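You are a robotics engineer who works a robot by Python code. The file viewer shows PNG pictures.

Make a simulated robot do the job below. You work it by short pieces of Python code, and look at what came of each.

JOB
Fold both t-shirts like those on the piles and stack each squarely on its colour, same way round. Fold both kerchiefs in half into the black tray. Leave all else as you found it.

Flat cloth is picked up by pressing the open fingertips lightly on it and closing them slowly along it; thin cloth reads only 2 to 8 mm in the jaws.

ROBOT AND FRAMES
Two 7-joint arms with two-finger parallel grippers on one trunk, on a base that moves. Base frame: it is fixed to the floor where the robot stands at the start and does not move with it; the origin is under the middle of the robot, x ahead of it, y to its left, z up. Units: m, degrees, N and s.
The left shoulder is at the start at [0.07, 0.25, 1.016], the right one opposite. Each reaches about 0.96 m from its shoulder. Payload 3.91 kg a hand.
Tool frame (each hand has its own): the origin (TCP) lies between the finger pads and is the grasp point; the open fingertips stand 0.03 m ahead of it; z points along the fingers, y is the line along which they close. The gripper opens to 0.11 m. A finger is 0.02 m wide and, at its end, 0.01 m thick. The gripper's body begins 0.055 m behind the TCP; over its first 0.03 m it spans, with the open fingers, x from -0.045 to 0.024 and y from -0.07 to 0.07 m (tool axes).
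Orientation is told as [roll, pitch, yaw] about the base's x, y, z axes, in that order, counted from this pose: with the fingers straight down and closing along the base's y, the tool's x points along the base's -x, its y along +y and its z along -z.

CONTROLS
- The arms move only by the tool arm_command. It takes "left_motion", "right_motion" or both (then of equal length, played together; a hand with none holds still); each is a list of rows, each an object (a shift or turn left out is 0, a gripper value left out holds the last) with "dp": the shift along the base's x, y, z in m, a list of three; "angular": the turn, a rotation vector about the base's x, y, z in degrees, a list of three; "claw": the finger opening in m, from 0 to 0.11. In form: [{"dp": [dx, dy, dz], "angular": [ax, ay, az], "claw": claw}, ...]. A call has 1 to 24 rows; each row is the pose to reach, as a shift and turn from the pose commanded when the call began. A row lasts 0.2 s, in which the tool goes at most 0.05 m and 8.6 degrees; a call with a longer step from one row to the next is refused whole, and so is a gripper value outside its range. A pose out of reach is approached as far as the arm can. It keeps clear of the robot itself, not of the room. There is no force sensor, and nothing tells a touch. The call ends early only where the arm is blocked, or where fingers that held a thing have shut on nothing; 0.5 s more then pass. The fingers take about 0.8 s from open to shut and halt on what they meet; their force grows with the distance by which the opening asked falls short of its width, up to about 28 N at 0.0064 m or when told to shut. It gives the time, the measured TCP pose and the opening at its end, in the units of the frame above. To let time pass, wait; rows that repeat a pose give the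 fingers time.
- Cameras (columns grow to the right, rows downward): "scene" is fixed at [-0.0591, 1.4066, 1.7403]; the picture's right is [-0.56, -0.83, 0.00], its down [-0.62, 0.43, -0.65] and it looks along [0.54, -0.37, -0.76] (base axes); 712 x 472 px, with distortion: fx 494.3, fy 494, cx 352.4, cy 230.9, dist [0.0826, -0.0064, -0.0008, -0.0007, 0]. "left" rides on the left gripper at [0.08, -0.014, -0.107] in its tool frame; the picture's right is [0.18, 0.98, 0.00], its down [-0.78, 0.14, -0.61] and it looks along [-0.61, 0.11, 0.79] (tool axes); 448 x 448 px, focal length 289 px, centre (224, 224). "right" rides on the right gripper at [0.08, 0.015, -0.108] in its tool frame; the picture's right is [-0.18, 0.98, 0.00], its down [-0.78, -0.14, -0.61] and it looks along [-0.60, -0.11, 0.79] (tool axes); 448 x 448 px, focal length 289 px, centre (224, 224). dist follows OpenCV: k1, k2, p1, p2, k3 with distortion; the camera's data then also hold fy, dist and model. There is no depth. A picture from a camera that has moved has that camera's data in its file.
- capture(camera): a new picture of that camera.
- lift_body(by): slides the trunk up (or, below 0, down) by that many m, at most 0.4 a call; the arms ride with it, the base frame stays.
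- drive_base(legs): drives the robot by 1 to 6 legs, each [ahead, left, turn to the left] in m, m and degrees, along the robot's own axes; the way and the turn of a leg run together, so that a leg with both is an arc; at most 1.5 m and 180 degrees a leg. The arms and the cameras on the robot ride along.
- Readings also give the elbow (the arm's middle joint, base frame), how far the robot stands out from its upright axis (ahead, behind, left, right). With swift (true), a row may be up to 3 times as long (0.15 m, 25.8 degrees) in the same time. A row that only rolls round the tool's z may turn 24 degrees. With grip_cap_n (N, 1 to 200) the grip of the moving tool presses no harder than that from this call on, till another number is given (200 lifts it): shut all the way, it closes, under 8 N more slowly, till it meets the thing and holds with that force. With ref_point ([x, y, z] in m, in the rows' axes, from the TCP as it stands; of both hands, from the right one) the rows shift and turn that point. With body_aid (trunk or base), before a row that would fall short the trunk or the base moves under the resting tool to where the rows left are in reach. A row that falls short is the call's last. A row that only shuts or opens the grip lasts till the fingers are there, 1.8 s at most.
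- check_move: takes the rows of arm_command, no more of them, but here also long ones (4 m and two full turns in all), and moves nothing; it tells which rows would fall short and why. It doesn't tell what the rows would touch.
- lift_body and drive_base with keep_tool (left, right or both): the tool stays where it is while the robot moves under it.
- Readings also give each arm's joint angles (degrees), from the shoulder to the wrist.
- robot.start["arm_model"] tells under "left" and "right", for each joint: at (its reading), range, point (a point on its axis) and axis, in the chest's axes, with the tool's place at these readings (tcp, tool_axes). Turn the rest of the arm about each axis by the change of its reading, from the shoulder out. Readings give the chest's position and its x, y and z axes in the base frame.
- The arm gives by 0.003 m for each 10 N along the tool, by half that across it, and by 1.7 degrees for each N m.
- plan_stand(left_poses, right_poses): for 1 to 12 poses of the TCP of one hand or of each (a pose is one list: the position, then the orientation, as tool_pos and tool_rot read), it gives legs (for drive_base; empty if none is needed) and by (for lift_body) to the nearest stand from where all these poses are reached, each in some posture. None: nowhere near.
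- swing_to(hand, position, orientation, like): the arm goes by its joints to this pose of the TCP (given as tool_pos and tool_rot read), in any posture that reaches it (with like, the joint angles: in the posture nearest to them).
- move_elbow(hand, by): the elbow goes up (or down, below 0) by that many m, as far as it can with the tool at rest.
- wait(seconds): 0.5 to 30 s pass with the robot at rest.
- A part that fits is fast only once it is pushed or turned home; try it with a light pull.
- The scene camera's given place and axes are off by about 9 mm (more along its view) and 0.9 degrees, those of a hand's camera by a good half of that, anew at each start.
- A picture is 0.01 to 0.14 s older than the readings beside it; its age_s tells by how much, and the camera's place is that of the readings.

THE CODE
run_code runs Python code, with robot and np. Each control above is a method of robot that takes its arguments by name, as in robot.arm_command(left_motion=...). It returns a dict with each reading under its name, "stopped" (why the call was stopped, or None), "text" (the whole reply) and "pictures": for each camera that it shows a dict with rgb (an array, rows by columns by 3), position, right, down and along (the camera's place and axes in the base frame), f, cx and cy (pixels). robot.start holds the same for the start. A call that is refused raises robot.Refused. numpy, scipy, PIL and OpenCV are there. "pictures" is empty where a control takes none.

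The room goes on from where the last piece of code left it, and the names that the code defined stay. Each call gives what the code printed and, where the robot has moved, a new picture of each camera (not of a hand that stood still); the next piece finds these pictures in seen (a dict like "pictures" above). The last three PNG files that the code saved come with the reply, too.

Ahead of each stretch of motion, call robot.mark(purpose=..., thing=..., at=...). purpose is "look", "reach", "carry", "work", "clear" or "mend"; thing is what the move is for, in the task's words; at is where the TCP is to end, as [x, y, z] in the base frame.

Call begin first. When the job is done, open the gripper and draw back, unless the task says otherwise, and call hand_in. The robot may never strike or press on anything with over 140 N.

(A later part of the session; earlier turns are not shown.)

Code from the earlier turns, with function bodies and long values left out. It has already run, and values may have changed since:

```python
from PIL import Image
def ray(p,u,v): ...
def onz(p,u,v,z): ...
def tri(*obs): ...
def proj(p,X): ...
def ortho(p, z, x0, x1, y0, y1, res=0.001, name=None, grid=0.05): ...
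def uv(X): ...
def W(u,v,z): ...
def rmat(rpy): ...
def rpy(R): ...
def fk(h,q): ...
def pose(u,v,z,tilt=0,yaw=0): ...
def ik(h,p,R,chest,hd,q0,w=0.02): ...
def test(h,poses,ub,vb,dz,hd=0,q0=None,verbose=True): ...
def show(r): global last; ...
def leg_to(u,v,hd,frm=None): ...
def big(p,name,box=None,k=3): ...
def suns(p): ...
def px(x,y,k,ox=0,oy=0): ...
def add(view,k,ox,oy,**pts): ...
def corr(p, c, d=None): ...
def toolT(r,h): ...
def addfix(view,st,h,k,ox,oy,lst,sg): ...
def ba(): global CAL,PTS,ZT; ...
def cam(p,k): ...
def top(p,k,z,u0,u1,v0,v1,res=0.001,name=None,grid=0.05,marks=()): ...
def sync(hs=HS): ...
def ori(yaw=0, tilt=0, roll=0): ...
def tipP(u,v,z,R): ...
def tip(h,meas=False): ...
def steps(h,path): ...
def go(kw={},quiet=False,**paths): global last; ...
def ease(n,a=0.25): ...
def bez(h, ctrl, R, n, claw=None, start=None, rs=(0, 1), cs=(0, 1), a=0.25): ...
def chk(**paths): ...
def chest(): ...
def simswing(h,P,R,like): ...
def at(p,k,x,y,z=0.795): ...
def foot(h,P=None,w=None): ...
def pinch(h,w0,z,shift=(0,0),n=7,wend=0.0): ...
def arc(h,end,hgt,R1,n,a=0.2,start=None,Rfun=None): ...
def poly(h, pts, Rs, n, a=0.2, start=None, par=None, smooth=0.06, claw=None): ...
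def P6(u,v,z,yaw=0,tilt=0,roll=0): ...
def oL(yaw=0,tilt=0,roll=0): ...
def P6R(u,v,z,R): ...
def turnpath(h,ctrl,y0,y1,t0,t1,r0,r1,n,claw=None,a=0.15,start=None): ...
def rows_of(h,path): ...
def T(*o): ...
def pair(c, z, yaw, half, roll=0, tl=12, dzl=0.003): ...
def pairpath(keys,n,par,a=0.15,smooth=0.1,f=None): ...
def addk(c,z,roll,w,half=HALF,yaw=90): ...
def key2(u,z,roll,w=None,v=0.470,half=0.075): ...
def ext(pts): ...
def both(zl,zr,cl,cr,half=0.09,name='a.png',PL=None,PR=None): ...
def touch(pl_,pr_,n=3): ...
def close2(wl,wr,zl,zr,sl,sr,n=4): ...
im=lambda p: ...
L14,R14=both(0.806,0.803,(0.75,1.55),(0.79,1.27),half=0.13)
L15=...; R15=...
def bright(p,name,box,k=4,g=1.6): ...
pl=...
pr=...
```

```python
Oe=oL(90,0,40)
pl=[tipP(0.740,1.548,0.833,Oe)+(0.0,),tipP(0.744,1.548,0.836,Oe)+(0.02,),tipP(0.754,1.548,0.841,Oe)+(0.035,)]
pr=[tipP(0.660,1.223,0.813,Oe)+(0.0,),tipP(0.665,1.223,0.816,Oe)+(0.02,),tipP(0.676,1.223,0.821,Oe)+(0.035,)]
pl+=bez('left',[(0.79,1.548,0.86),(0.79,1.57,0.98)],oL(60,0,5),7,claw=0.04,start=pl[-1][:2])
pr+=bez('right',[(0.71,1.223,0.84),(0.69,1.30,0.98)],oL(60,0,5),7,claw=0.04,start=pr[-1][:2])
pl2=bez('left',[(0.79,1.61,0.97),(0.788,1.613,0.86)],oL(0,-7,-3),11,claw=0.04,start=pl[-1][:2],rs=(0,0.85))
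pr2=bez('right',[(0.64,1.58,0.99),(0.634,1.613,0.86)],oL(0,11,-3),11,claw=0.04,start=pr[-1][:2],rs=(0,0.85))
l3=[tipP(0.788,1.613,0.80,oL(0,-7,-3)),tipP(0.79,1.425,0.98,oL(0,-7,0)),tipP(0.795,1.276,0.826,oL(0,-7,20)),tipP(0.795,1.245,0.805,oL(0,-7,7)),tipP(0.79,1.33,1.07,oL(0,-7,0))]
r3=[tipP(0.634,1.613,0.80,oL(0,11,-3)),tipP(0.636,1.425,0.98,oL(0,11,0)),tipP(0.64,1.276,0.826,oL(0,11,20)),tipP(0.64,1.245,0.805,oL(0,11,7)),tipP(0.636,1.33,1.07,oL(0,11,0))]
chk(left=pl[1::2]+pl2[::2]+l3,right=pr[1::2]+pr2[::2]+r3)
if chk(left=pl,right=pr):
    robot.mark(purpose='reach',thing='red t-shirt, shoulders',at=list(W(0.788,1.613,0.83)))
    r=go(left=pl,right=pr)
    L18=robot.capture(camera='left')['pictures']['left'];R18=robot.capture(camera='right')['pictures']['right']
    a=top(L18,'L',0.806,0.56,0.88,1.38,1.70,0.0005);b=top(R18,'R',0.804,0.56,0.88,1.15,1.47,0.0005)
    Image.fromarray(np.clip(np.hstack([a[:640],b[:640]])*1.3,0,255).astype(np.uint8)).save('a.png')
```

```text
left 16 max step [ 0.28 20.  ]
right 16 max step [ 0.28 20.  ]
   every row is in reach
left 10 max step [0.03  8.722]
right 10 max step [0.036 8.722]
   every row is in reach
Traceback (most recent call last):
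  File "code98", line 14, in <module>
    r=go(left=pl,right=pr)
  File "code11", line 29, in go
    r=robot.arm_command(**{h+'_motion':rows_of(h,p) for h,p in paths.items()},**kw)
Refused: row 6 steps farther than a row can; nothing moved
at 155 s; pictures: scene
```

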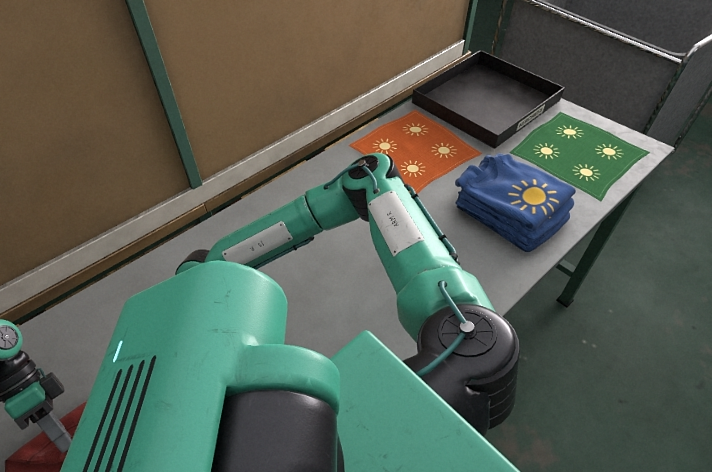

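```python
pl=pl[:3]+bez('left',[(0.79,1.548,0.86),(0.79,1.57,0.98)],oL(60,0,5),8,claw=0.04,start=pl[2][:2])
pr=pr[:3]+bez('right',[(0.71,1.223,0.84),(0.69,1.30,0.98)],oL(60,0,5),8,claw=0.04,start=pr[2][:2])
r=go(left=pl,right=pr)
L18=robot.capture(camera='left')['pictures']['left'];R18=robot.capture(camera='right')['pictures']['right']
a=top(L18,'L',0.806,0.56,0.88,1.38,1.70,0.0005);b=top(R18,'R',0.804,0.56,0.88,1.15,1.47,0.0005)
Image.fromarray(np.clip(np.hstack([a[:640],b[:640]])*1.3,0,255).astype(np.uint8)).save('a.png')
```

```text
t 158.1 left tip [0.7902 1.5696 0.98  ] off [ 0.2 -0.4  0. ] rot [-4.9, -0.1, -111.1] w 0.0401 [103.1, 37.7, -110.0, 98.3, 101.0, -81.2, -62.8]
t 158.1 right tip [0.6902 1.2998 0.9804] off [ 0.2 -0.2  0.4] rot [-4.8, 0.3, -111.0] w 0.0405 [99.7, 31.2, -103.4, 112.8, -81.2, 77.3, 19.3]
at 158 s; pictures: scene, right, left, a.png
```

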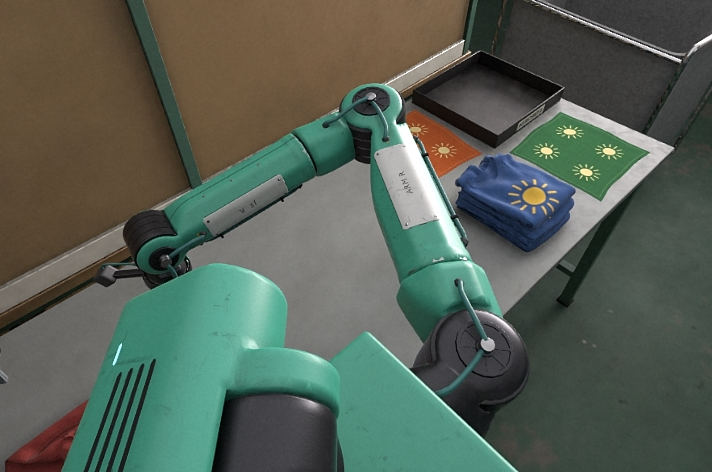

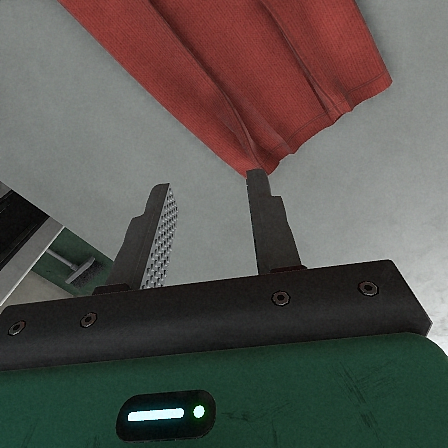

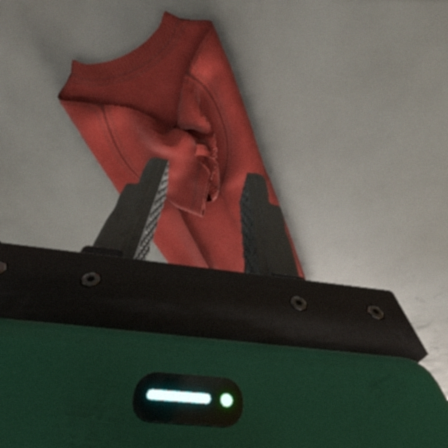

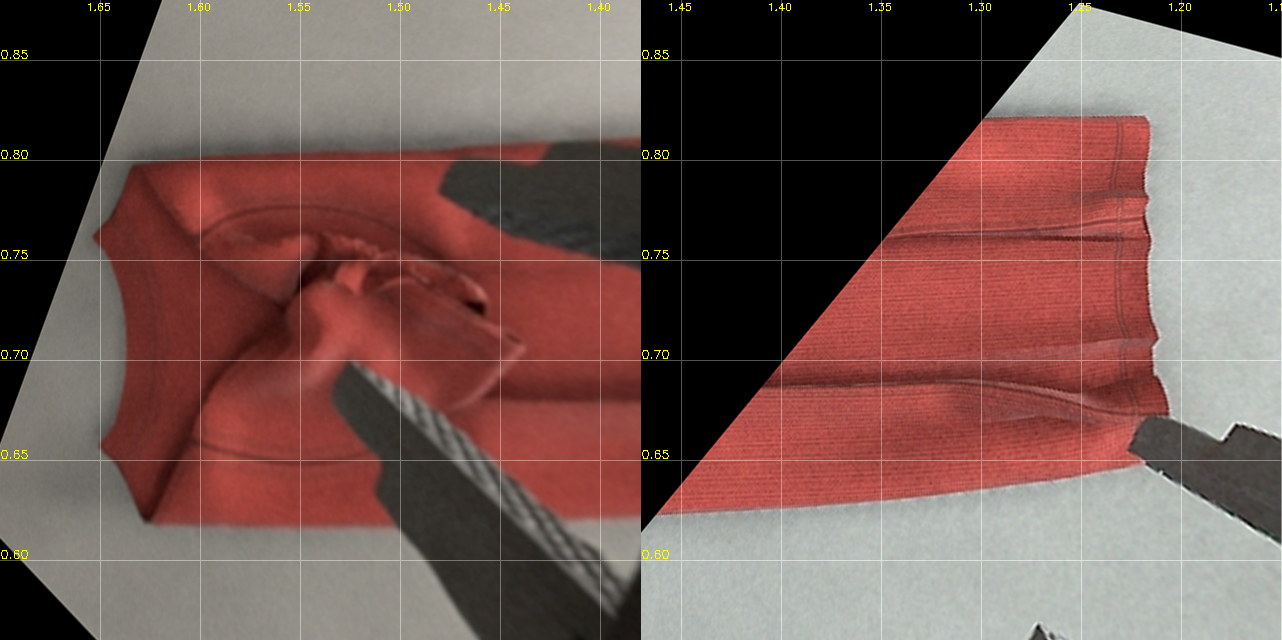

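```python
pl2=bez('left',[(0.79,1.61,0.96),(0.785,1.617,0.84)],oL(0,-7,-3),11,claw=0.04,rs=(0,0.9))
pr2=bez('right',[(0.64,1.58,0.99),(0.634,1.613,0.84)],oL(0,11,-3),11,claw=0.04,rs=(0,0.9))
if chk(left=pl2,right=pr2):
    sw=max(steps('left',pl2)[1],steps('right',pr2)[1])>8.5 or steps('right',pr2)[0]>0.0495
    if sw:
        pl2=bez('left',[(0.79,1.61,0.96),(0.785,1.617,0.84)],oL(0,-7,-3),13,claw=0.04,rs=(0,0.9))
        pr2=bez('right',[(0.64,1.58,0.99),(0.634,1.613,0.84)],oL(0,11,-3),13,claw=0.04,rs=(0,0.9))
    r=go(left=pl2,right=pr2)
    L19,R19=both(0.808,0.806,(0.76,1.60),(0.65,1.60))
```

```text
left 11 max step [0.019 8.13 ]
right 11 max step [0.046 8.367]
   every row is in reach
t 161.4 left tip [0.7846 1.6164 0.8401] off [-0.4 -0.6  0.1] rot [3.2, -7.1, -170.9] w 0.0401 [89.0, 42.5, -111.5, 93.3, 95.6, -69.9, -131.1]
t 161.4 right tip [0.6341 1.6116 0.8406] off [ 0.1 -1.4  0.6] rot [3.2, 11.0, -170.9] w 0.0405 [87.5, -20.0, -111.7, 81.6, -100.0, 74.8, 105.5]
at 161 s; pictures: scene, right, left, a.png
```

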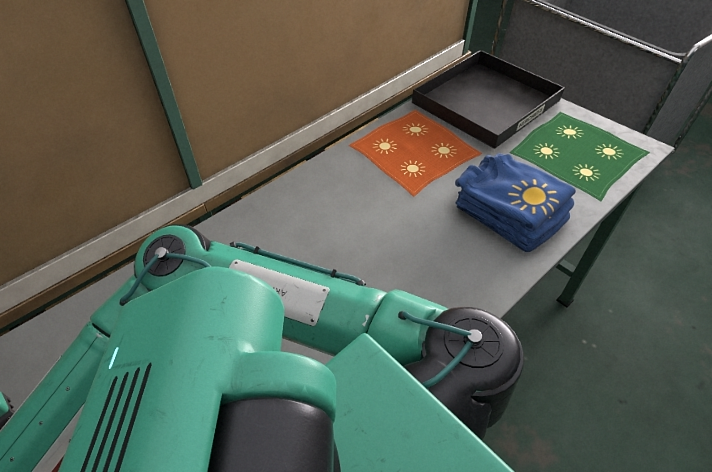

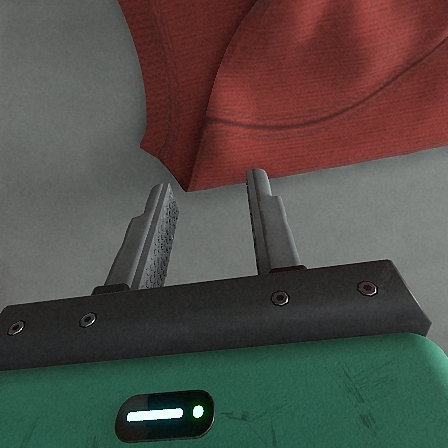

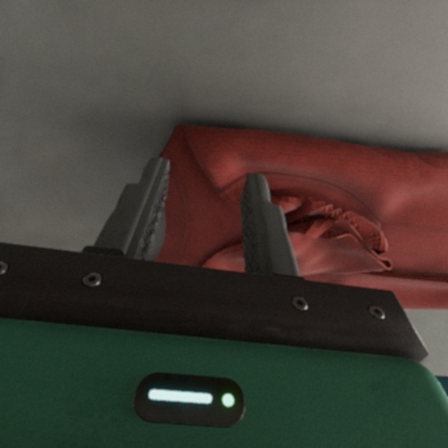

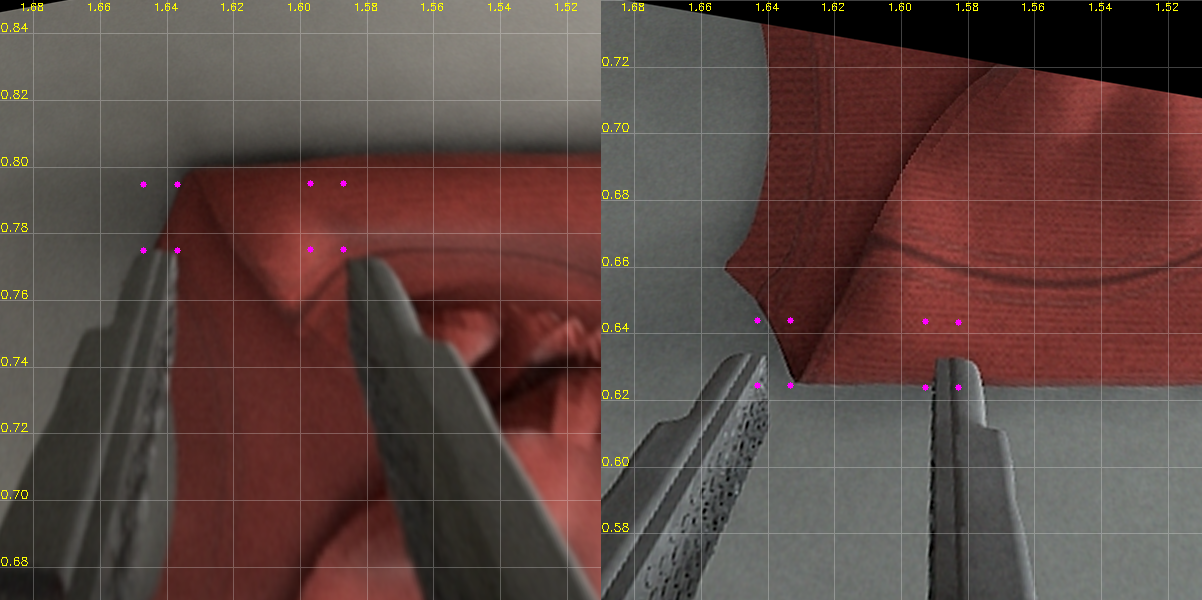

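```python
print(tip('left'),tip('right'))
```

```text
[0.785 1.617 0.84 ] [0.634 1.613 0.84 ]
at 161 s; pictures: none, as the robot has not moved
```

```python
S=robot.capture(camera='scene')['pictures']['scene']
top(S,'S',0.80,0.40,1.05,1.10,2.12,0.001,name='s.png')
both(0.80,0.80,(0.79,1.61),(0.635,1.61))
Image.fromarray(S['rgb']).save('b.png')
print(last['text'])
```

```text
t: 161.4
left_tool_pos: [0.5255, 1.7215, 0.8698]
left_tool_rot: [3.2, -7.1, -170.9]
left_gripper_width: 0.0401
left_joint angles: [89.0, 42.5, -111.5, 93.3, 95.6, -69.9, -131.1]
left_elbow: [0.2769, 1.9488, 1.2009]
right_tool_pos: [0.3683, 1.6917, 0.87]
right_tool_rot: [3.2, 11.0, -170.9]
right_gripper_width: 0.0405
right_joint angles: [87.5, -20.0, -111.7, 81.6, -100.0, 74.8, 105.5]
right_elbow: [0.4319, 1.3639, 1.19]
left joints allow a turn about the tool's z of: [40.0, -310.0]
right joints allow a turn about the tool's z of: [70.0, -270.0]
trunk travel left (down, up): [-0.65, 0.29]
robot x, y, heading: [-0.0176, 1.388, 9.0]
stands out: [0.71, 0.29, 0.59, 0.32]
chest position: [-0.0122, 1.3928, 1.2138]
chest axes: [[0.9877, 0.1564, -0.0041], [-0.1564, 0.9877, -0.002], [0.0037, 0.0026, 1.0]]
at 161 s; pictures: s.png, a.png, b.png
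```

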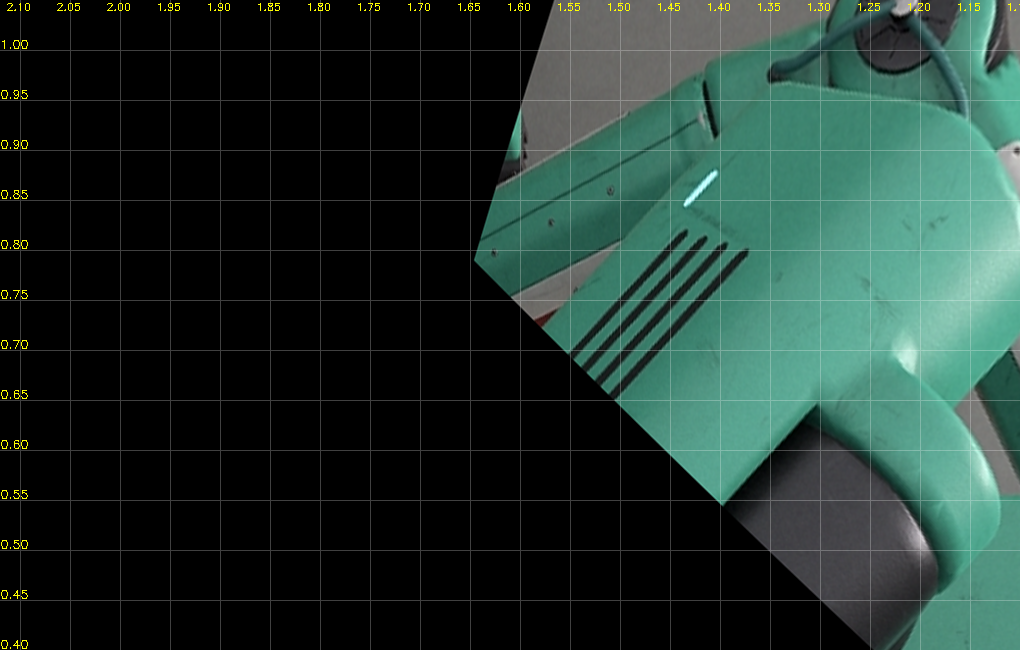

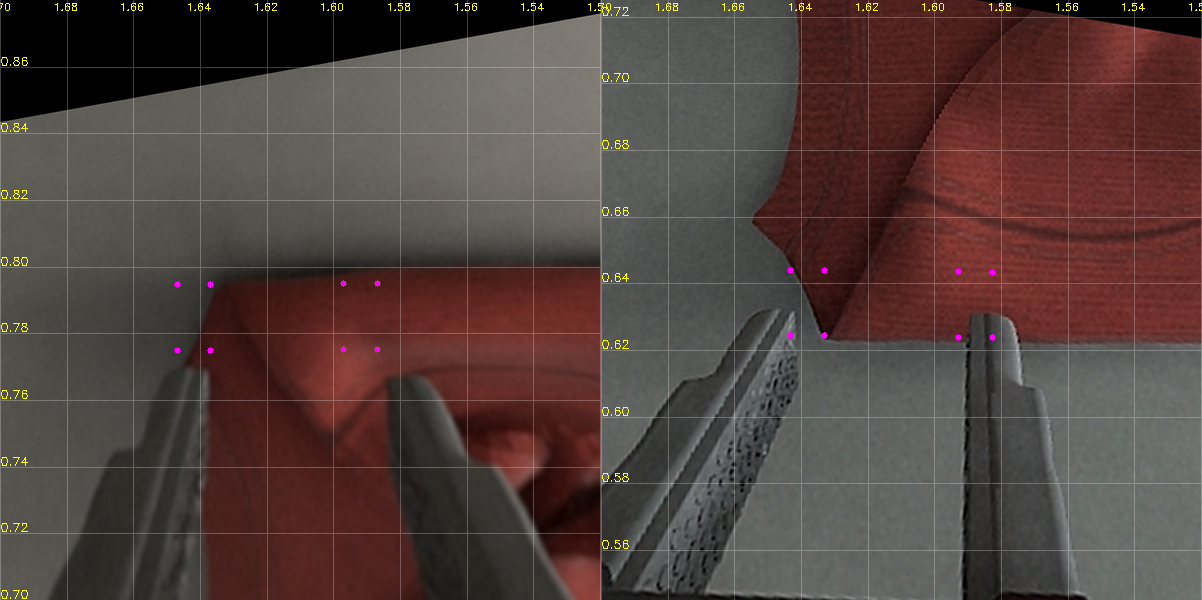

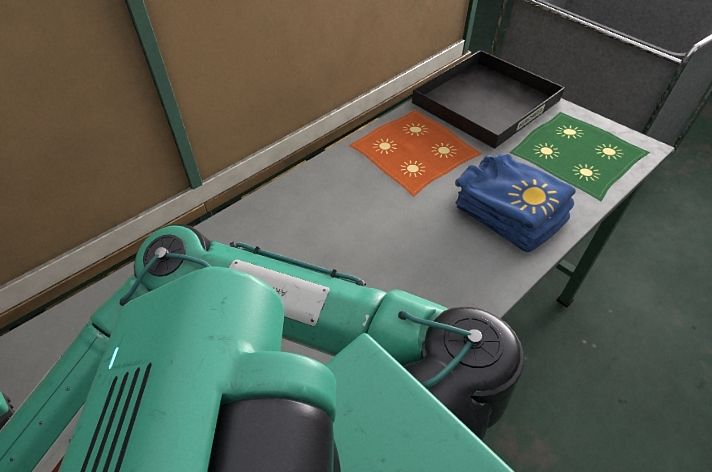

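```python
robot.mark(purpose='reach',thing='red t-shirt (shoulders)',at=list(W(0.71,1.613,0.83)))
print(touch((0.785,1.613,0.8025),(0.638,1.612,0.7985),n=3))
both(0.80,0.80,(0.79,1.61),(0.635,1.61))
```

```text
t 162.4 left tip [0.7843 1.6118 0.8043] off [-0.7 -1.2  1.8] rot [3.2, -7.0, -170.9] w 0.0401 [85.5, 40.8, -112.3, 90.8, 93.8, -66.9, -131.3]
t 162.4 right tip [0.6375 1.6107 0.802 ] off [-0.5 -1.3  3.5] rot [3.3, 11.1, -170.9] w 0.0405 [81.0, -19.7, -112.3, 78.3, -105.6, 75.1, 104.0]
(np.float64(0.8043), np.float64(0.802))
at 162 s; pictures: scene, right, left, a.png
```

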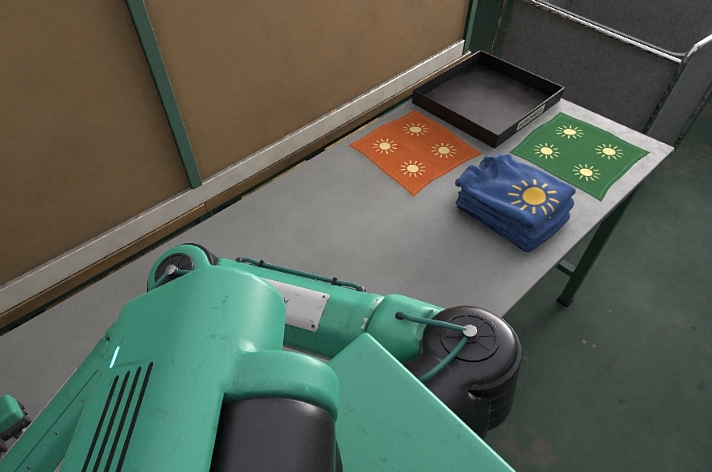

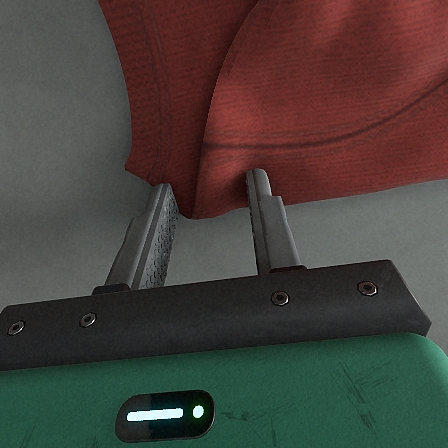

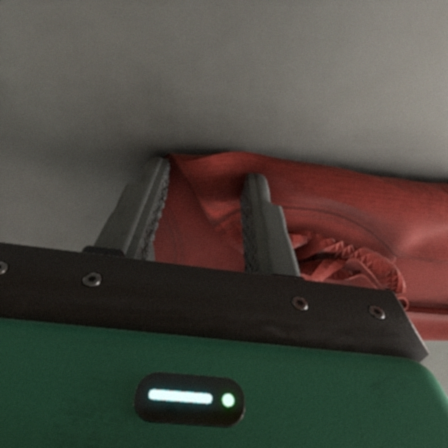

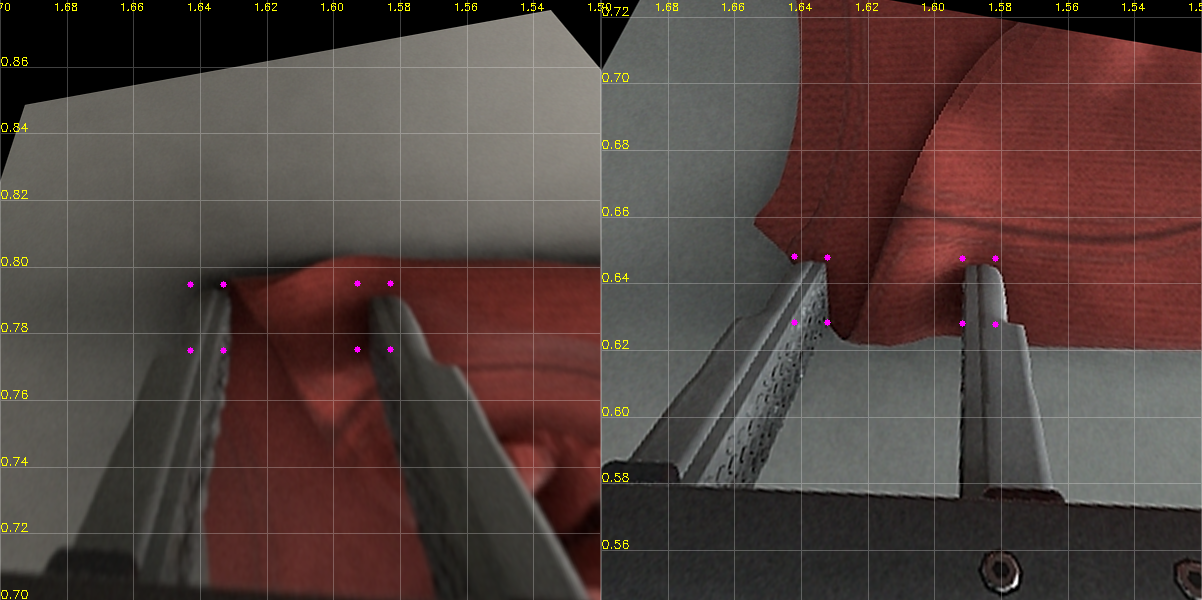

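```python
r=close2(0.04,0.04,0.8005,0.7985,(0,-0.013),(0,-0.013),n=4)
both(0.80,0.80,(0.79,1.61),(0.635,1.61))
```

```text
t 164.3 left tip [0.7844 1.599  0.8045] off [-0.6 -1.   4. ] rot [3.2, -7.0, -171.1] w 0.0034 [85.2, 39.4, -111.8, 90.6, 93.6, -67.1, -130.2]
t 164.3 right tip [0.6373 1.5994 0.8029] off [-0.7  0.4  4.4] rot [3.1, 11.2, -170.9] w 0.0044 [81.5, -18.1, -112.4, 80.7, -106.1, 74.9, 104.9]
at 164 s; pictures: scene, right, left, a.png
```

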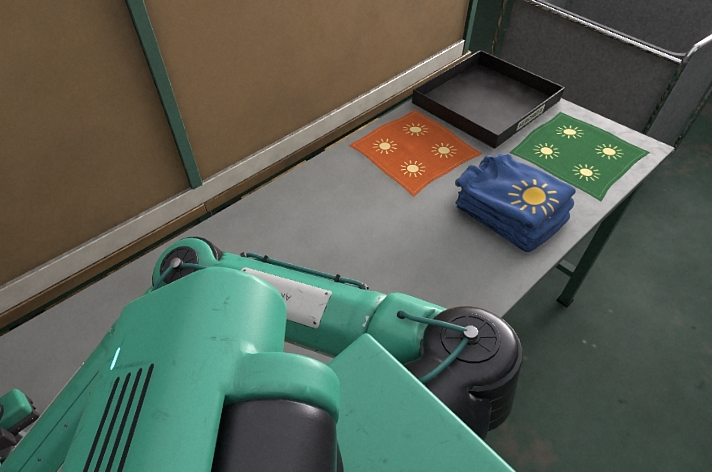

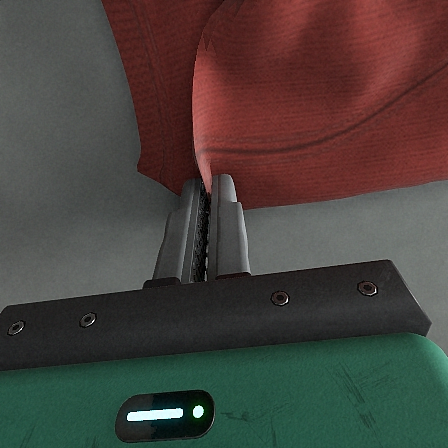

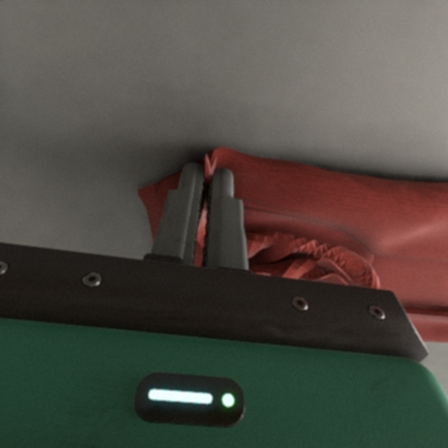

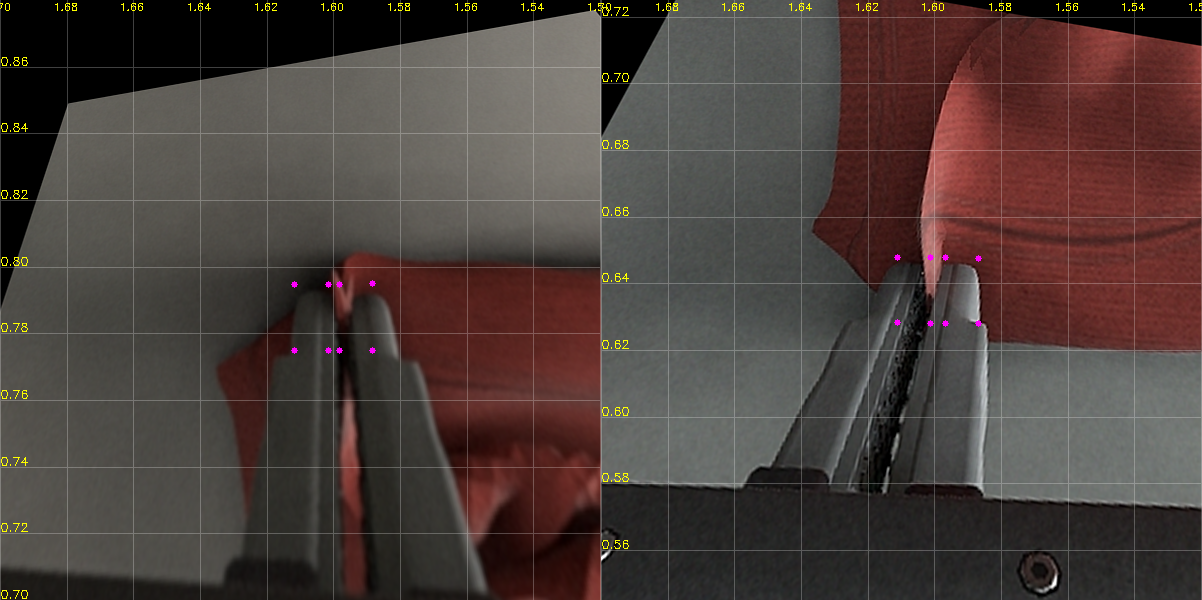

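```python
pl=poly('left',[(0.795,1.425,0.978),(0.803,1.30,0.853)],[oL(0,-7,8),oL(0,-7,19)],15,par=[0.57,1])
pr=poly('right',[(0.649,1.425,0.975),(0.657,1.30,0.850)],[oL(0,11,8),oL(0,11,19)],15,par=[0.57,1])
if chk(left=pl,right=pr):
    robot.mark(purpose='work',thing='red t-shirt (fold in half)',at=list(W(0.73,1.276,0.855)))
    r=go(left=pl,right=pr)
    both(0.805,0.805,(0.79,1.28),(0.66,1.28),half=0.12)
```

```text
left 15 max step [0.037 2.132]
right 15 max step [0.037 2.132]
   every row is in reach
t 168.4 left tip [0.8031 1.2994 0.8532] off [ 0.1 -0.6  0.2] rot [-18.8, -7.0, -170.7] w 0.0031 [87.0, -9.9, -112.8, 56.7, 98.3, -89.6, -115.2]
t 168.4 right tip [0.6563 1.2989 0.8499] off [-0.7 -1.1 -0.1] rot [-18.6, 10.9, -171.2] w 0.0037 [84.3, 40.3, -111.8, 125.2, -121.7, 53.8, 93.1]
at 169 s; pictures: scene, right, left, a.png
```

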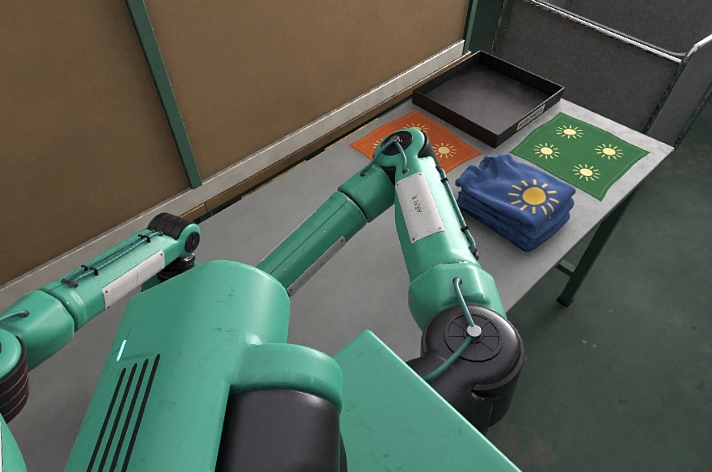

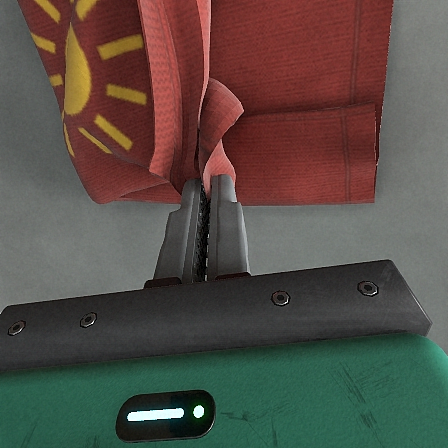

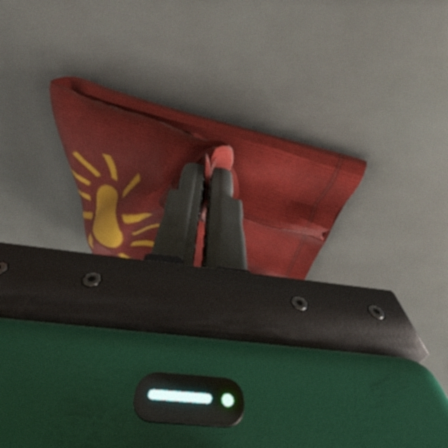

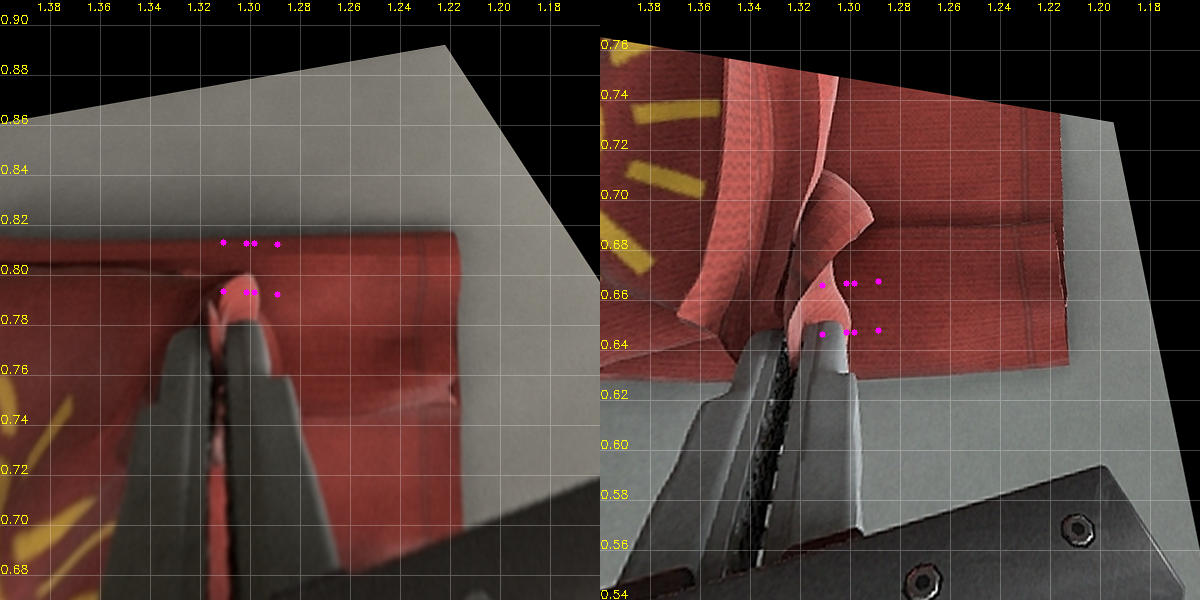

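```python
L_=robot.capture(camera='left')['pictures']['left'];R_=robot.capture(camera='right')['pictures']['right']
big(R_,'a.png',(0,0,448,260),3);big(L_,'b.png',(0,40,448,300),3)
a=top(L_,'L',0.805,0.6,0.9,1.18,1.5,0.0005,grid=0.02);b=top(R_,'R',0.805,0.6,0.9,1.18,1.5,0.0005,grid=0.02)
Image.fromarray(np.hstack([a[:600],b[:600]])).save('c.png')
```

```text
at 169 s; pictures: a.png, b.png, c.png
```

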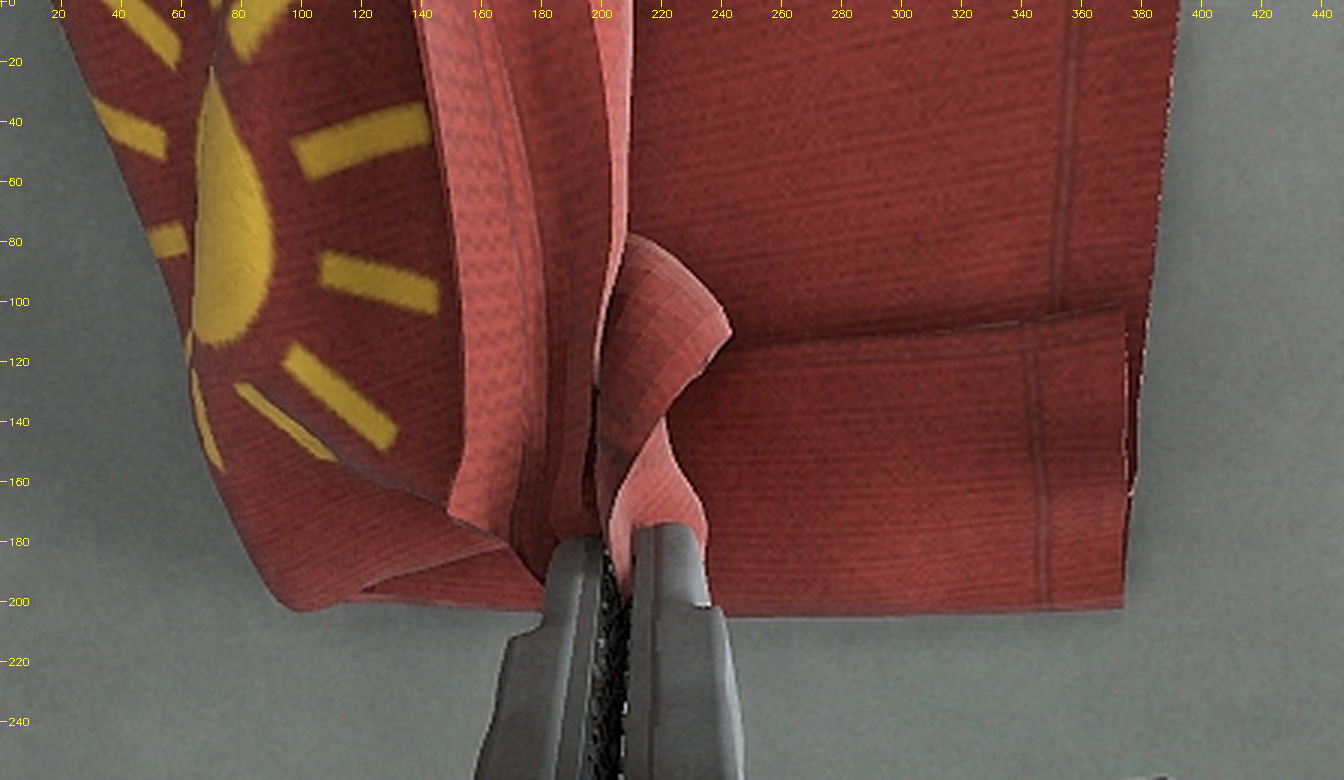

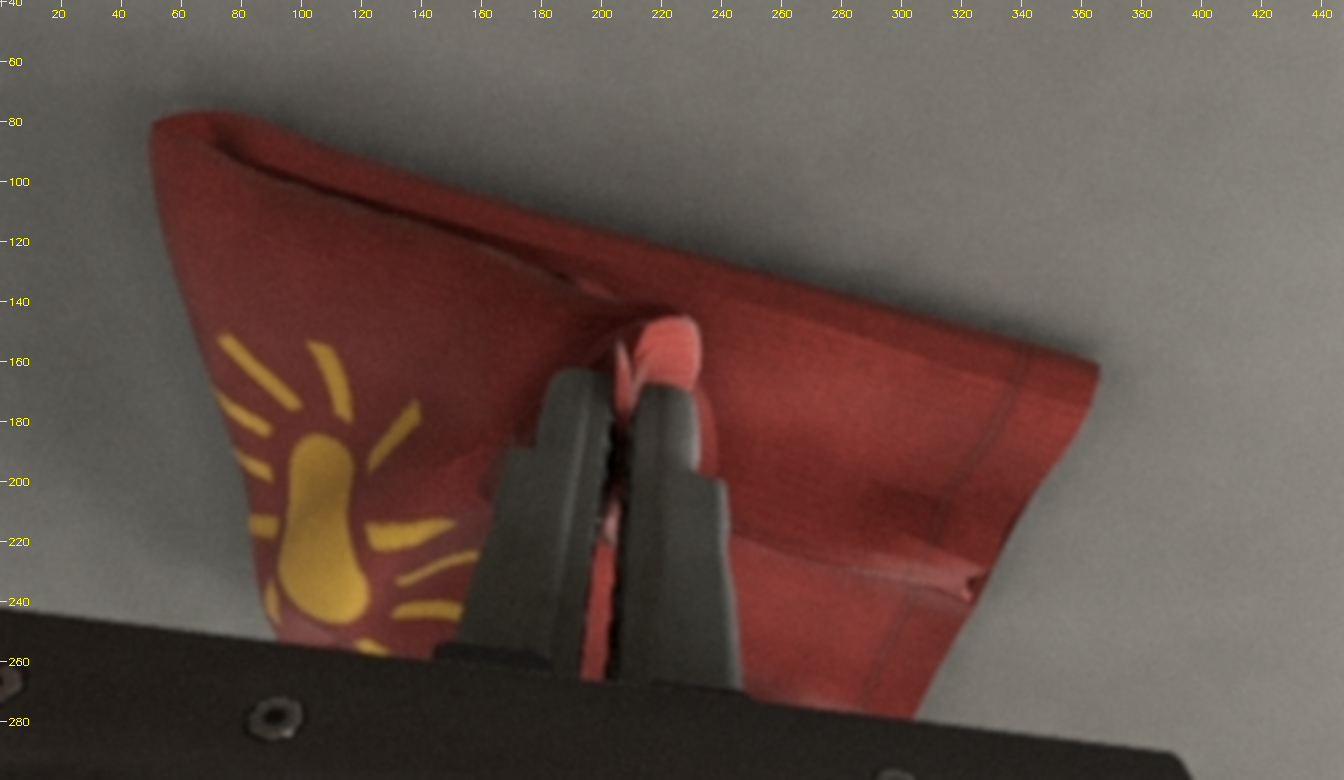

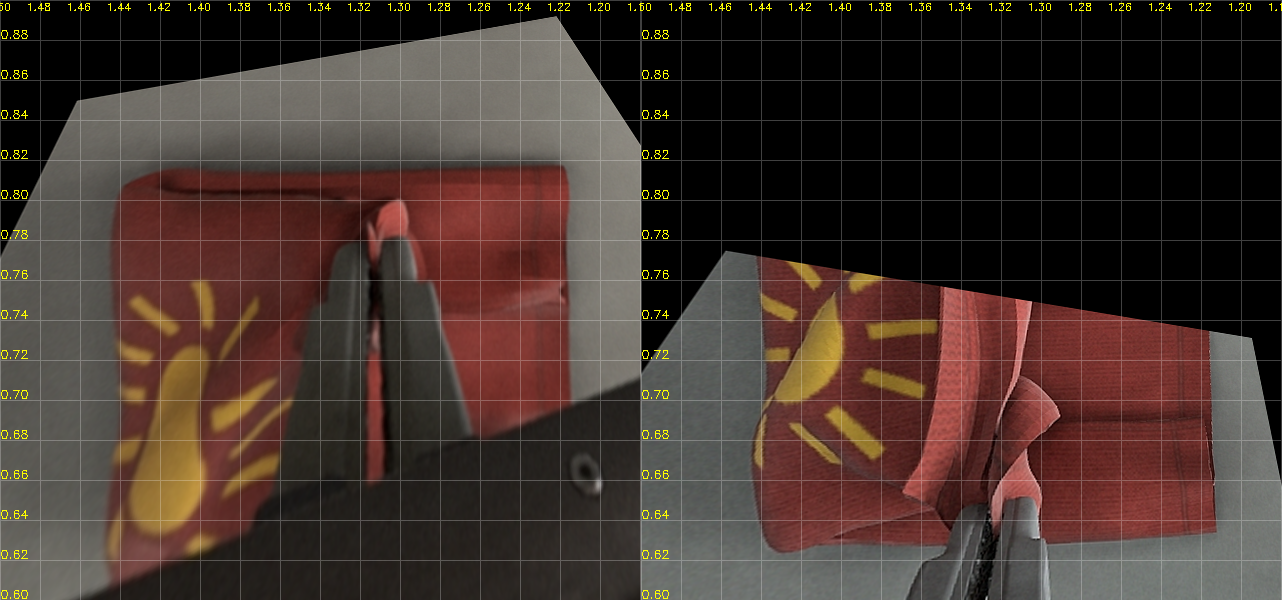

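```python
pl=bez('left',[(0.802,1.28,0.832),(0.802,1.264,0.828)],oL(0,-7,22),4)
pr=bez('right',[(0.654,1.28,0.829),(0.654,1.264,0.825)],oL(0,11,22),4)
pl2=bez('left',[(0.802,1.250,0.829),(0.801,1.246,0.842)],oL(0,-7,7),5,claw=(0.004,0.052),start=pl[-1][:2],cs=(0,0.8),rs=(0.3,1))
pr2=bez('right',[(0.654,1.250,0.826),(0.653,1.246,0.839)],oL(0,11,7),5,claw=(0.004,0.052),start=pr[-1][:2],cs=(0,0.8),rs=(0.3,1))
if chk(left=pl+pl2,right=pr+pr2):
    robot.mark(purpose='work',thing='red t-shirt (fold in half)',at=list(W(0.728,1.246,0.87)))
    r=go(left=pl+pl2,right=pr+pr2)
    L_,R_=both(0.81,0.81,(0.77,1.28),(0.67,1.28),half=0.12)
```

```text
left 9 max step [0.015 5.714]
right 9 max step [0.015 5.714]
   every row is in reach
t 170.8 left tip [0.8001 1.2445 0.8425] off [-0.9 -1.5  0.5] rot [-7.0, -7.0, -171.1] w 0.052 [84.8, -10.5, -109.0, 55.2, 99.5, -81.3, -115.6]
t 170.8 right tip [0.6525 1.2441 0.8392] off [-0.5 -1.9  0.2] rot [-7.0, 11.1, -170.8] w 0.0524 [87.2, 41.2, -115.8, 126.6, -121.6, 62.9, 93.5]
at 171 s; pictures: scene, right, left, a.png
```

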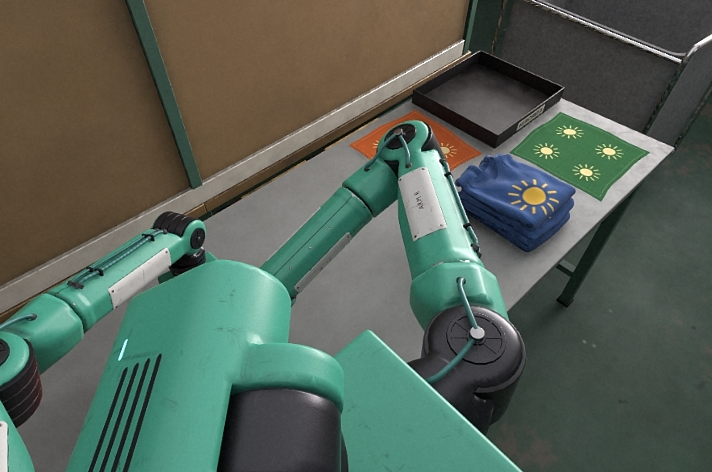

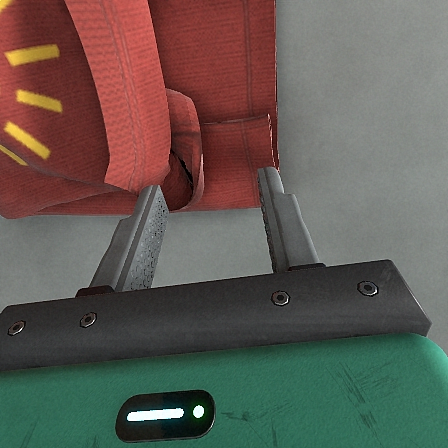

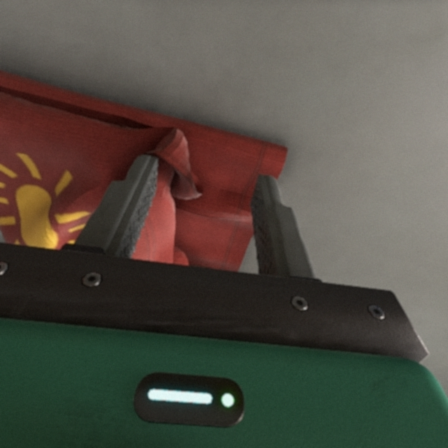

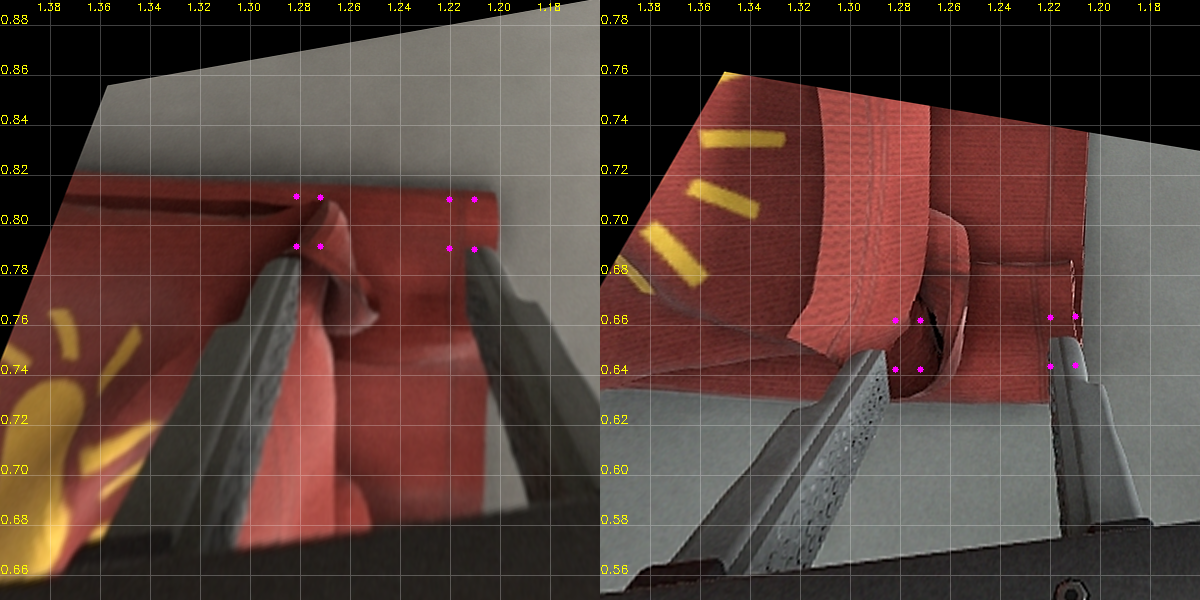

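```python
big(R_,'a.png',(0,0,340,260),4);big(L_,'b.png',(0,40,340,300),4)
```

```text
at 171 s; pictures: a.png, b.png
```

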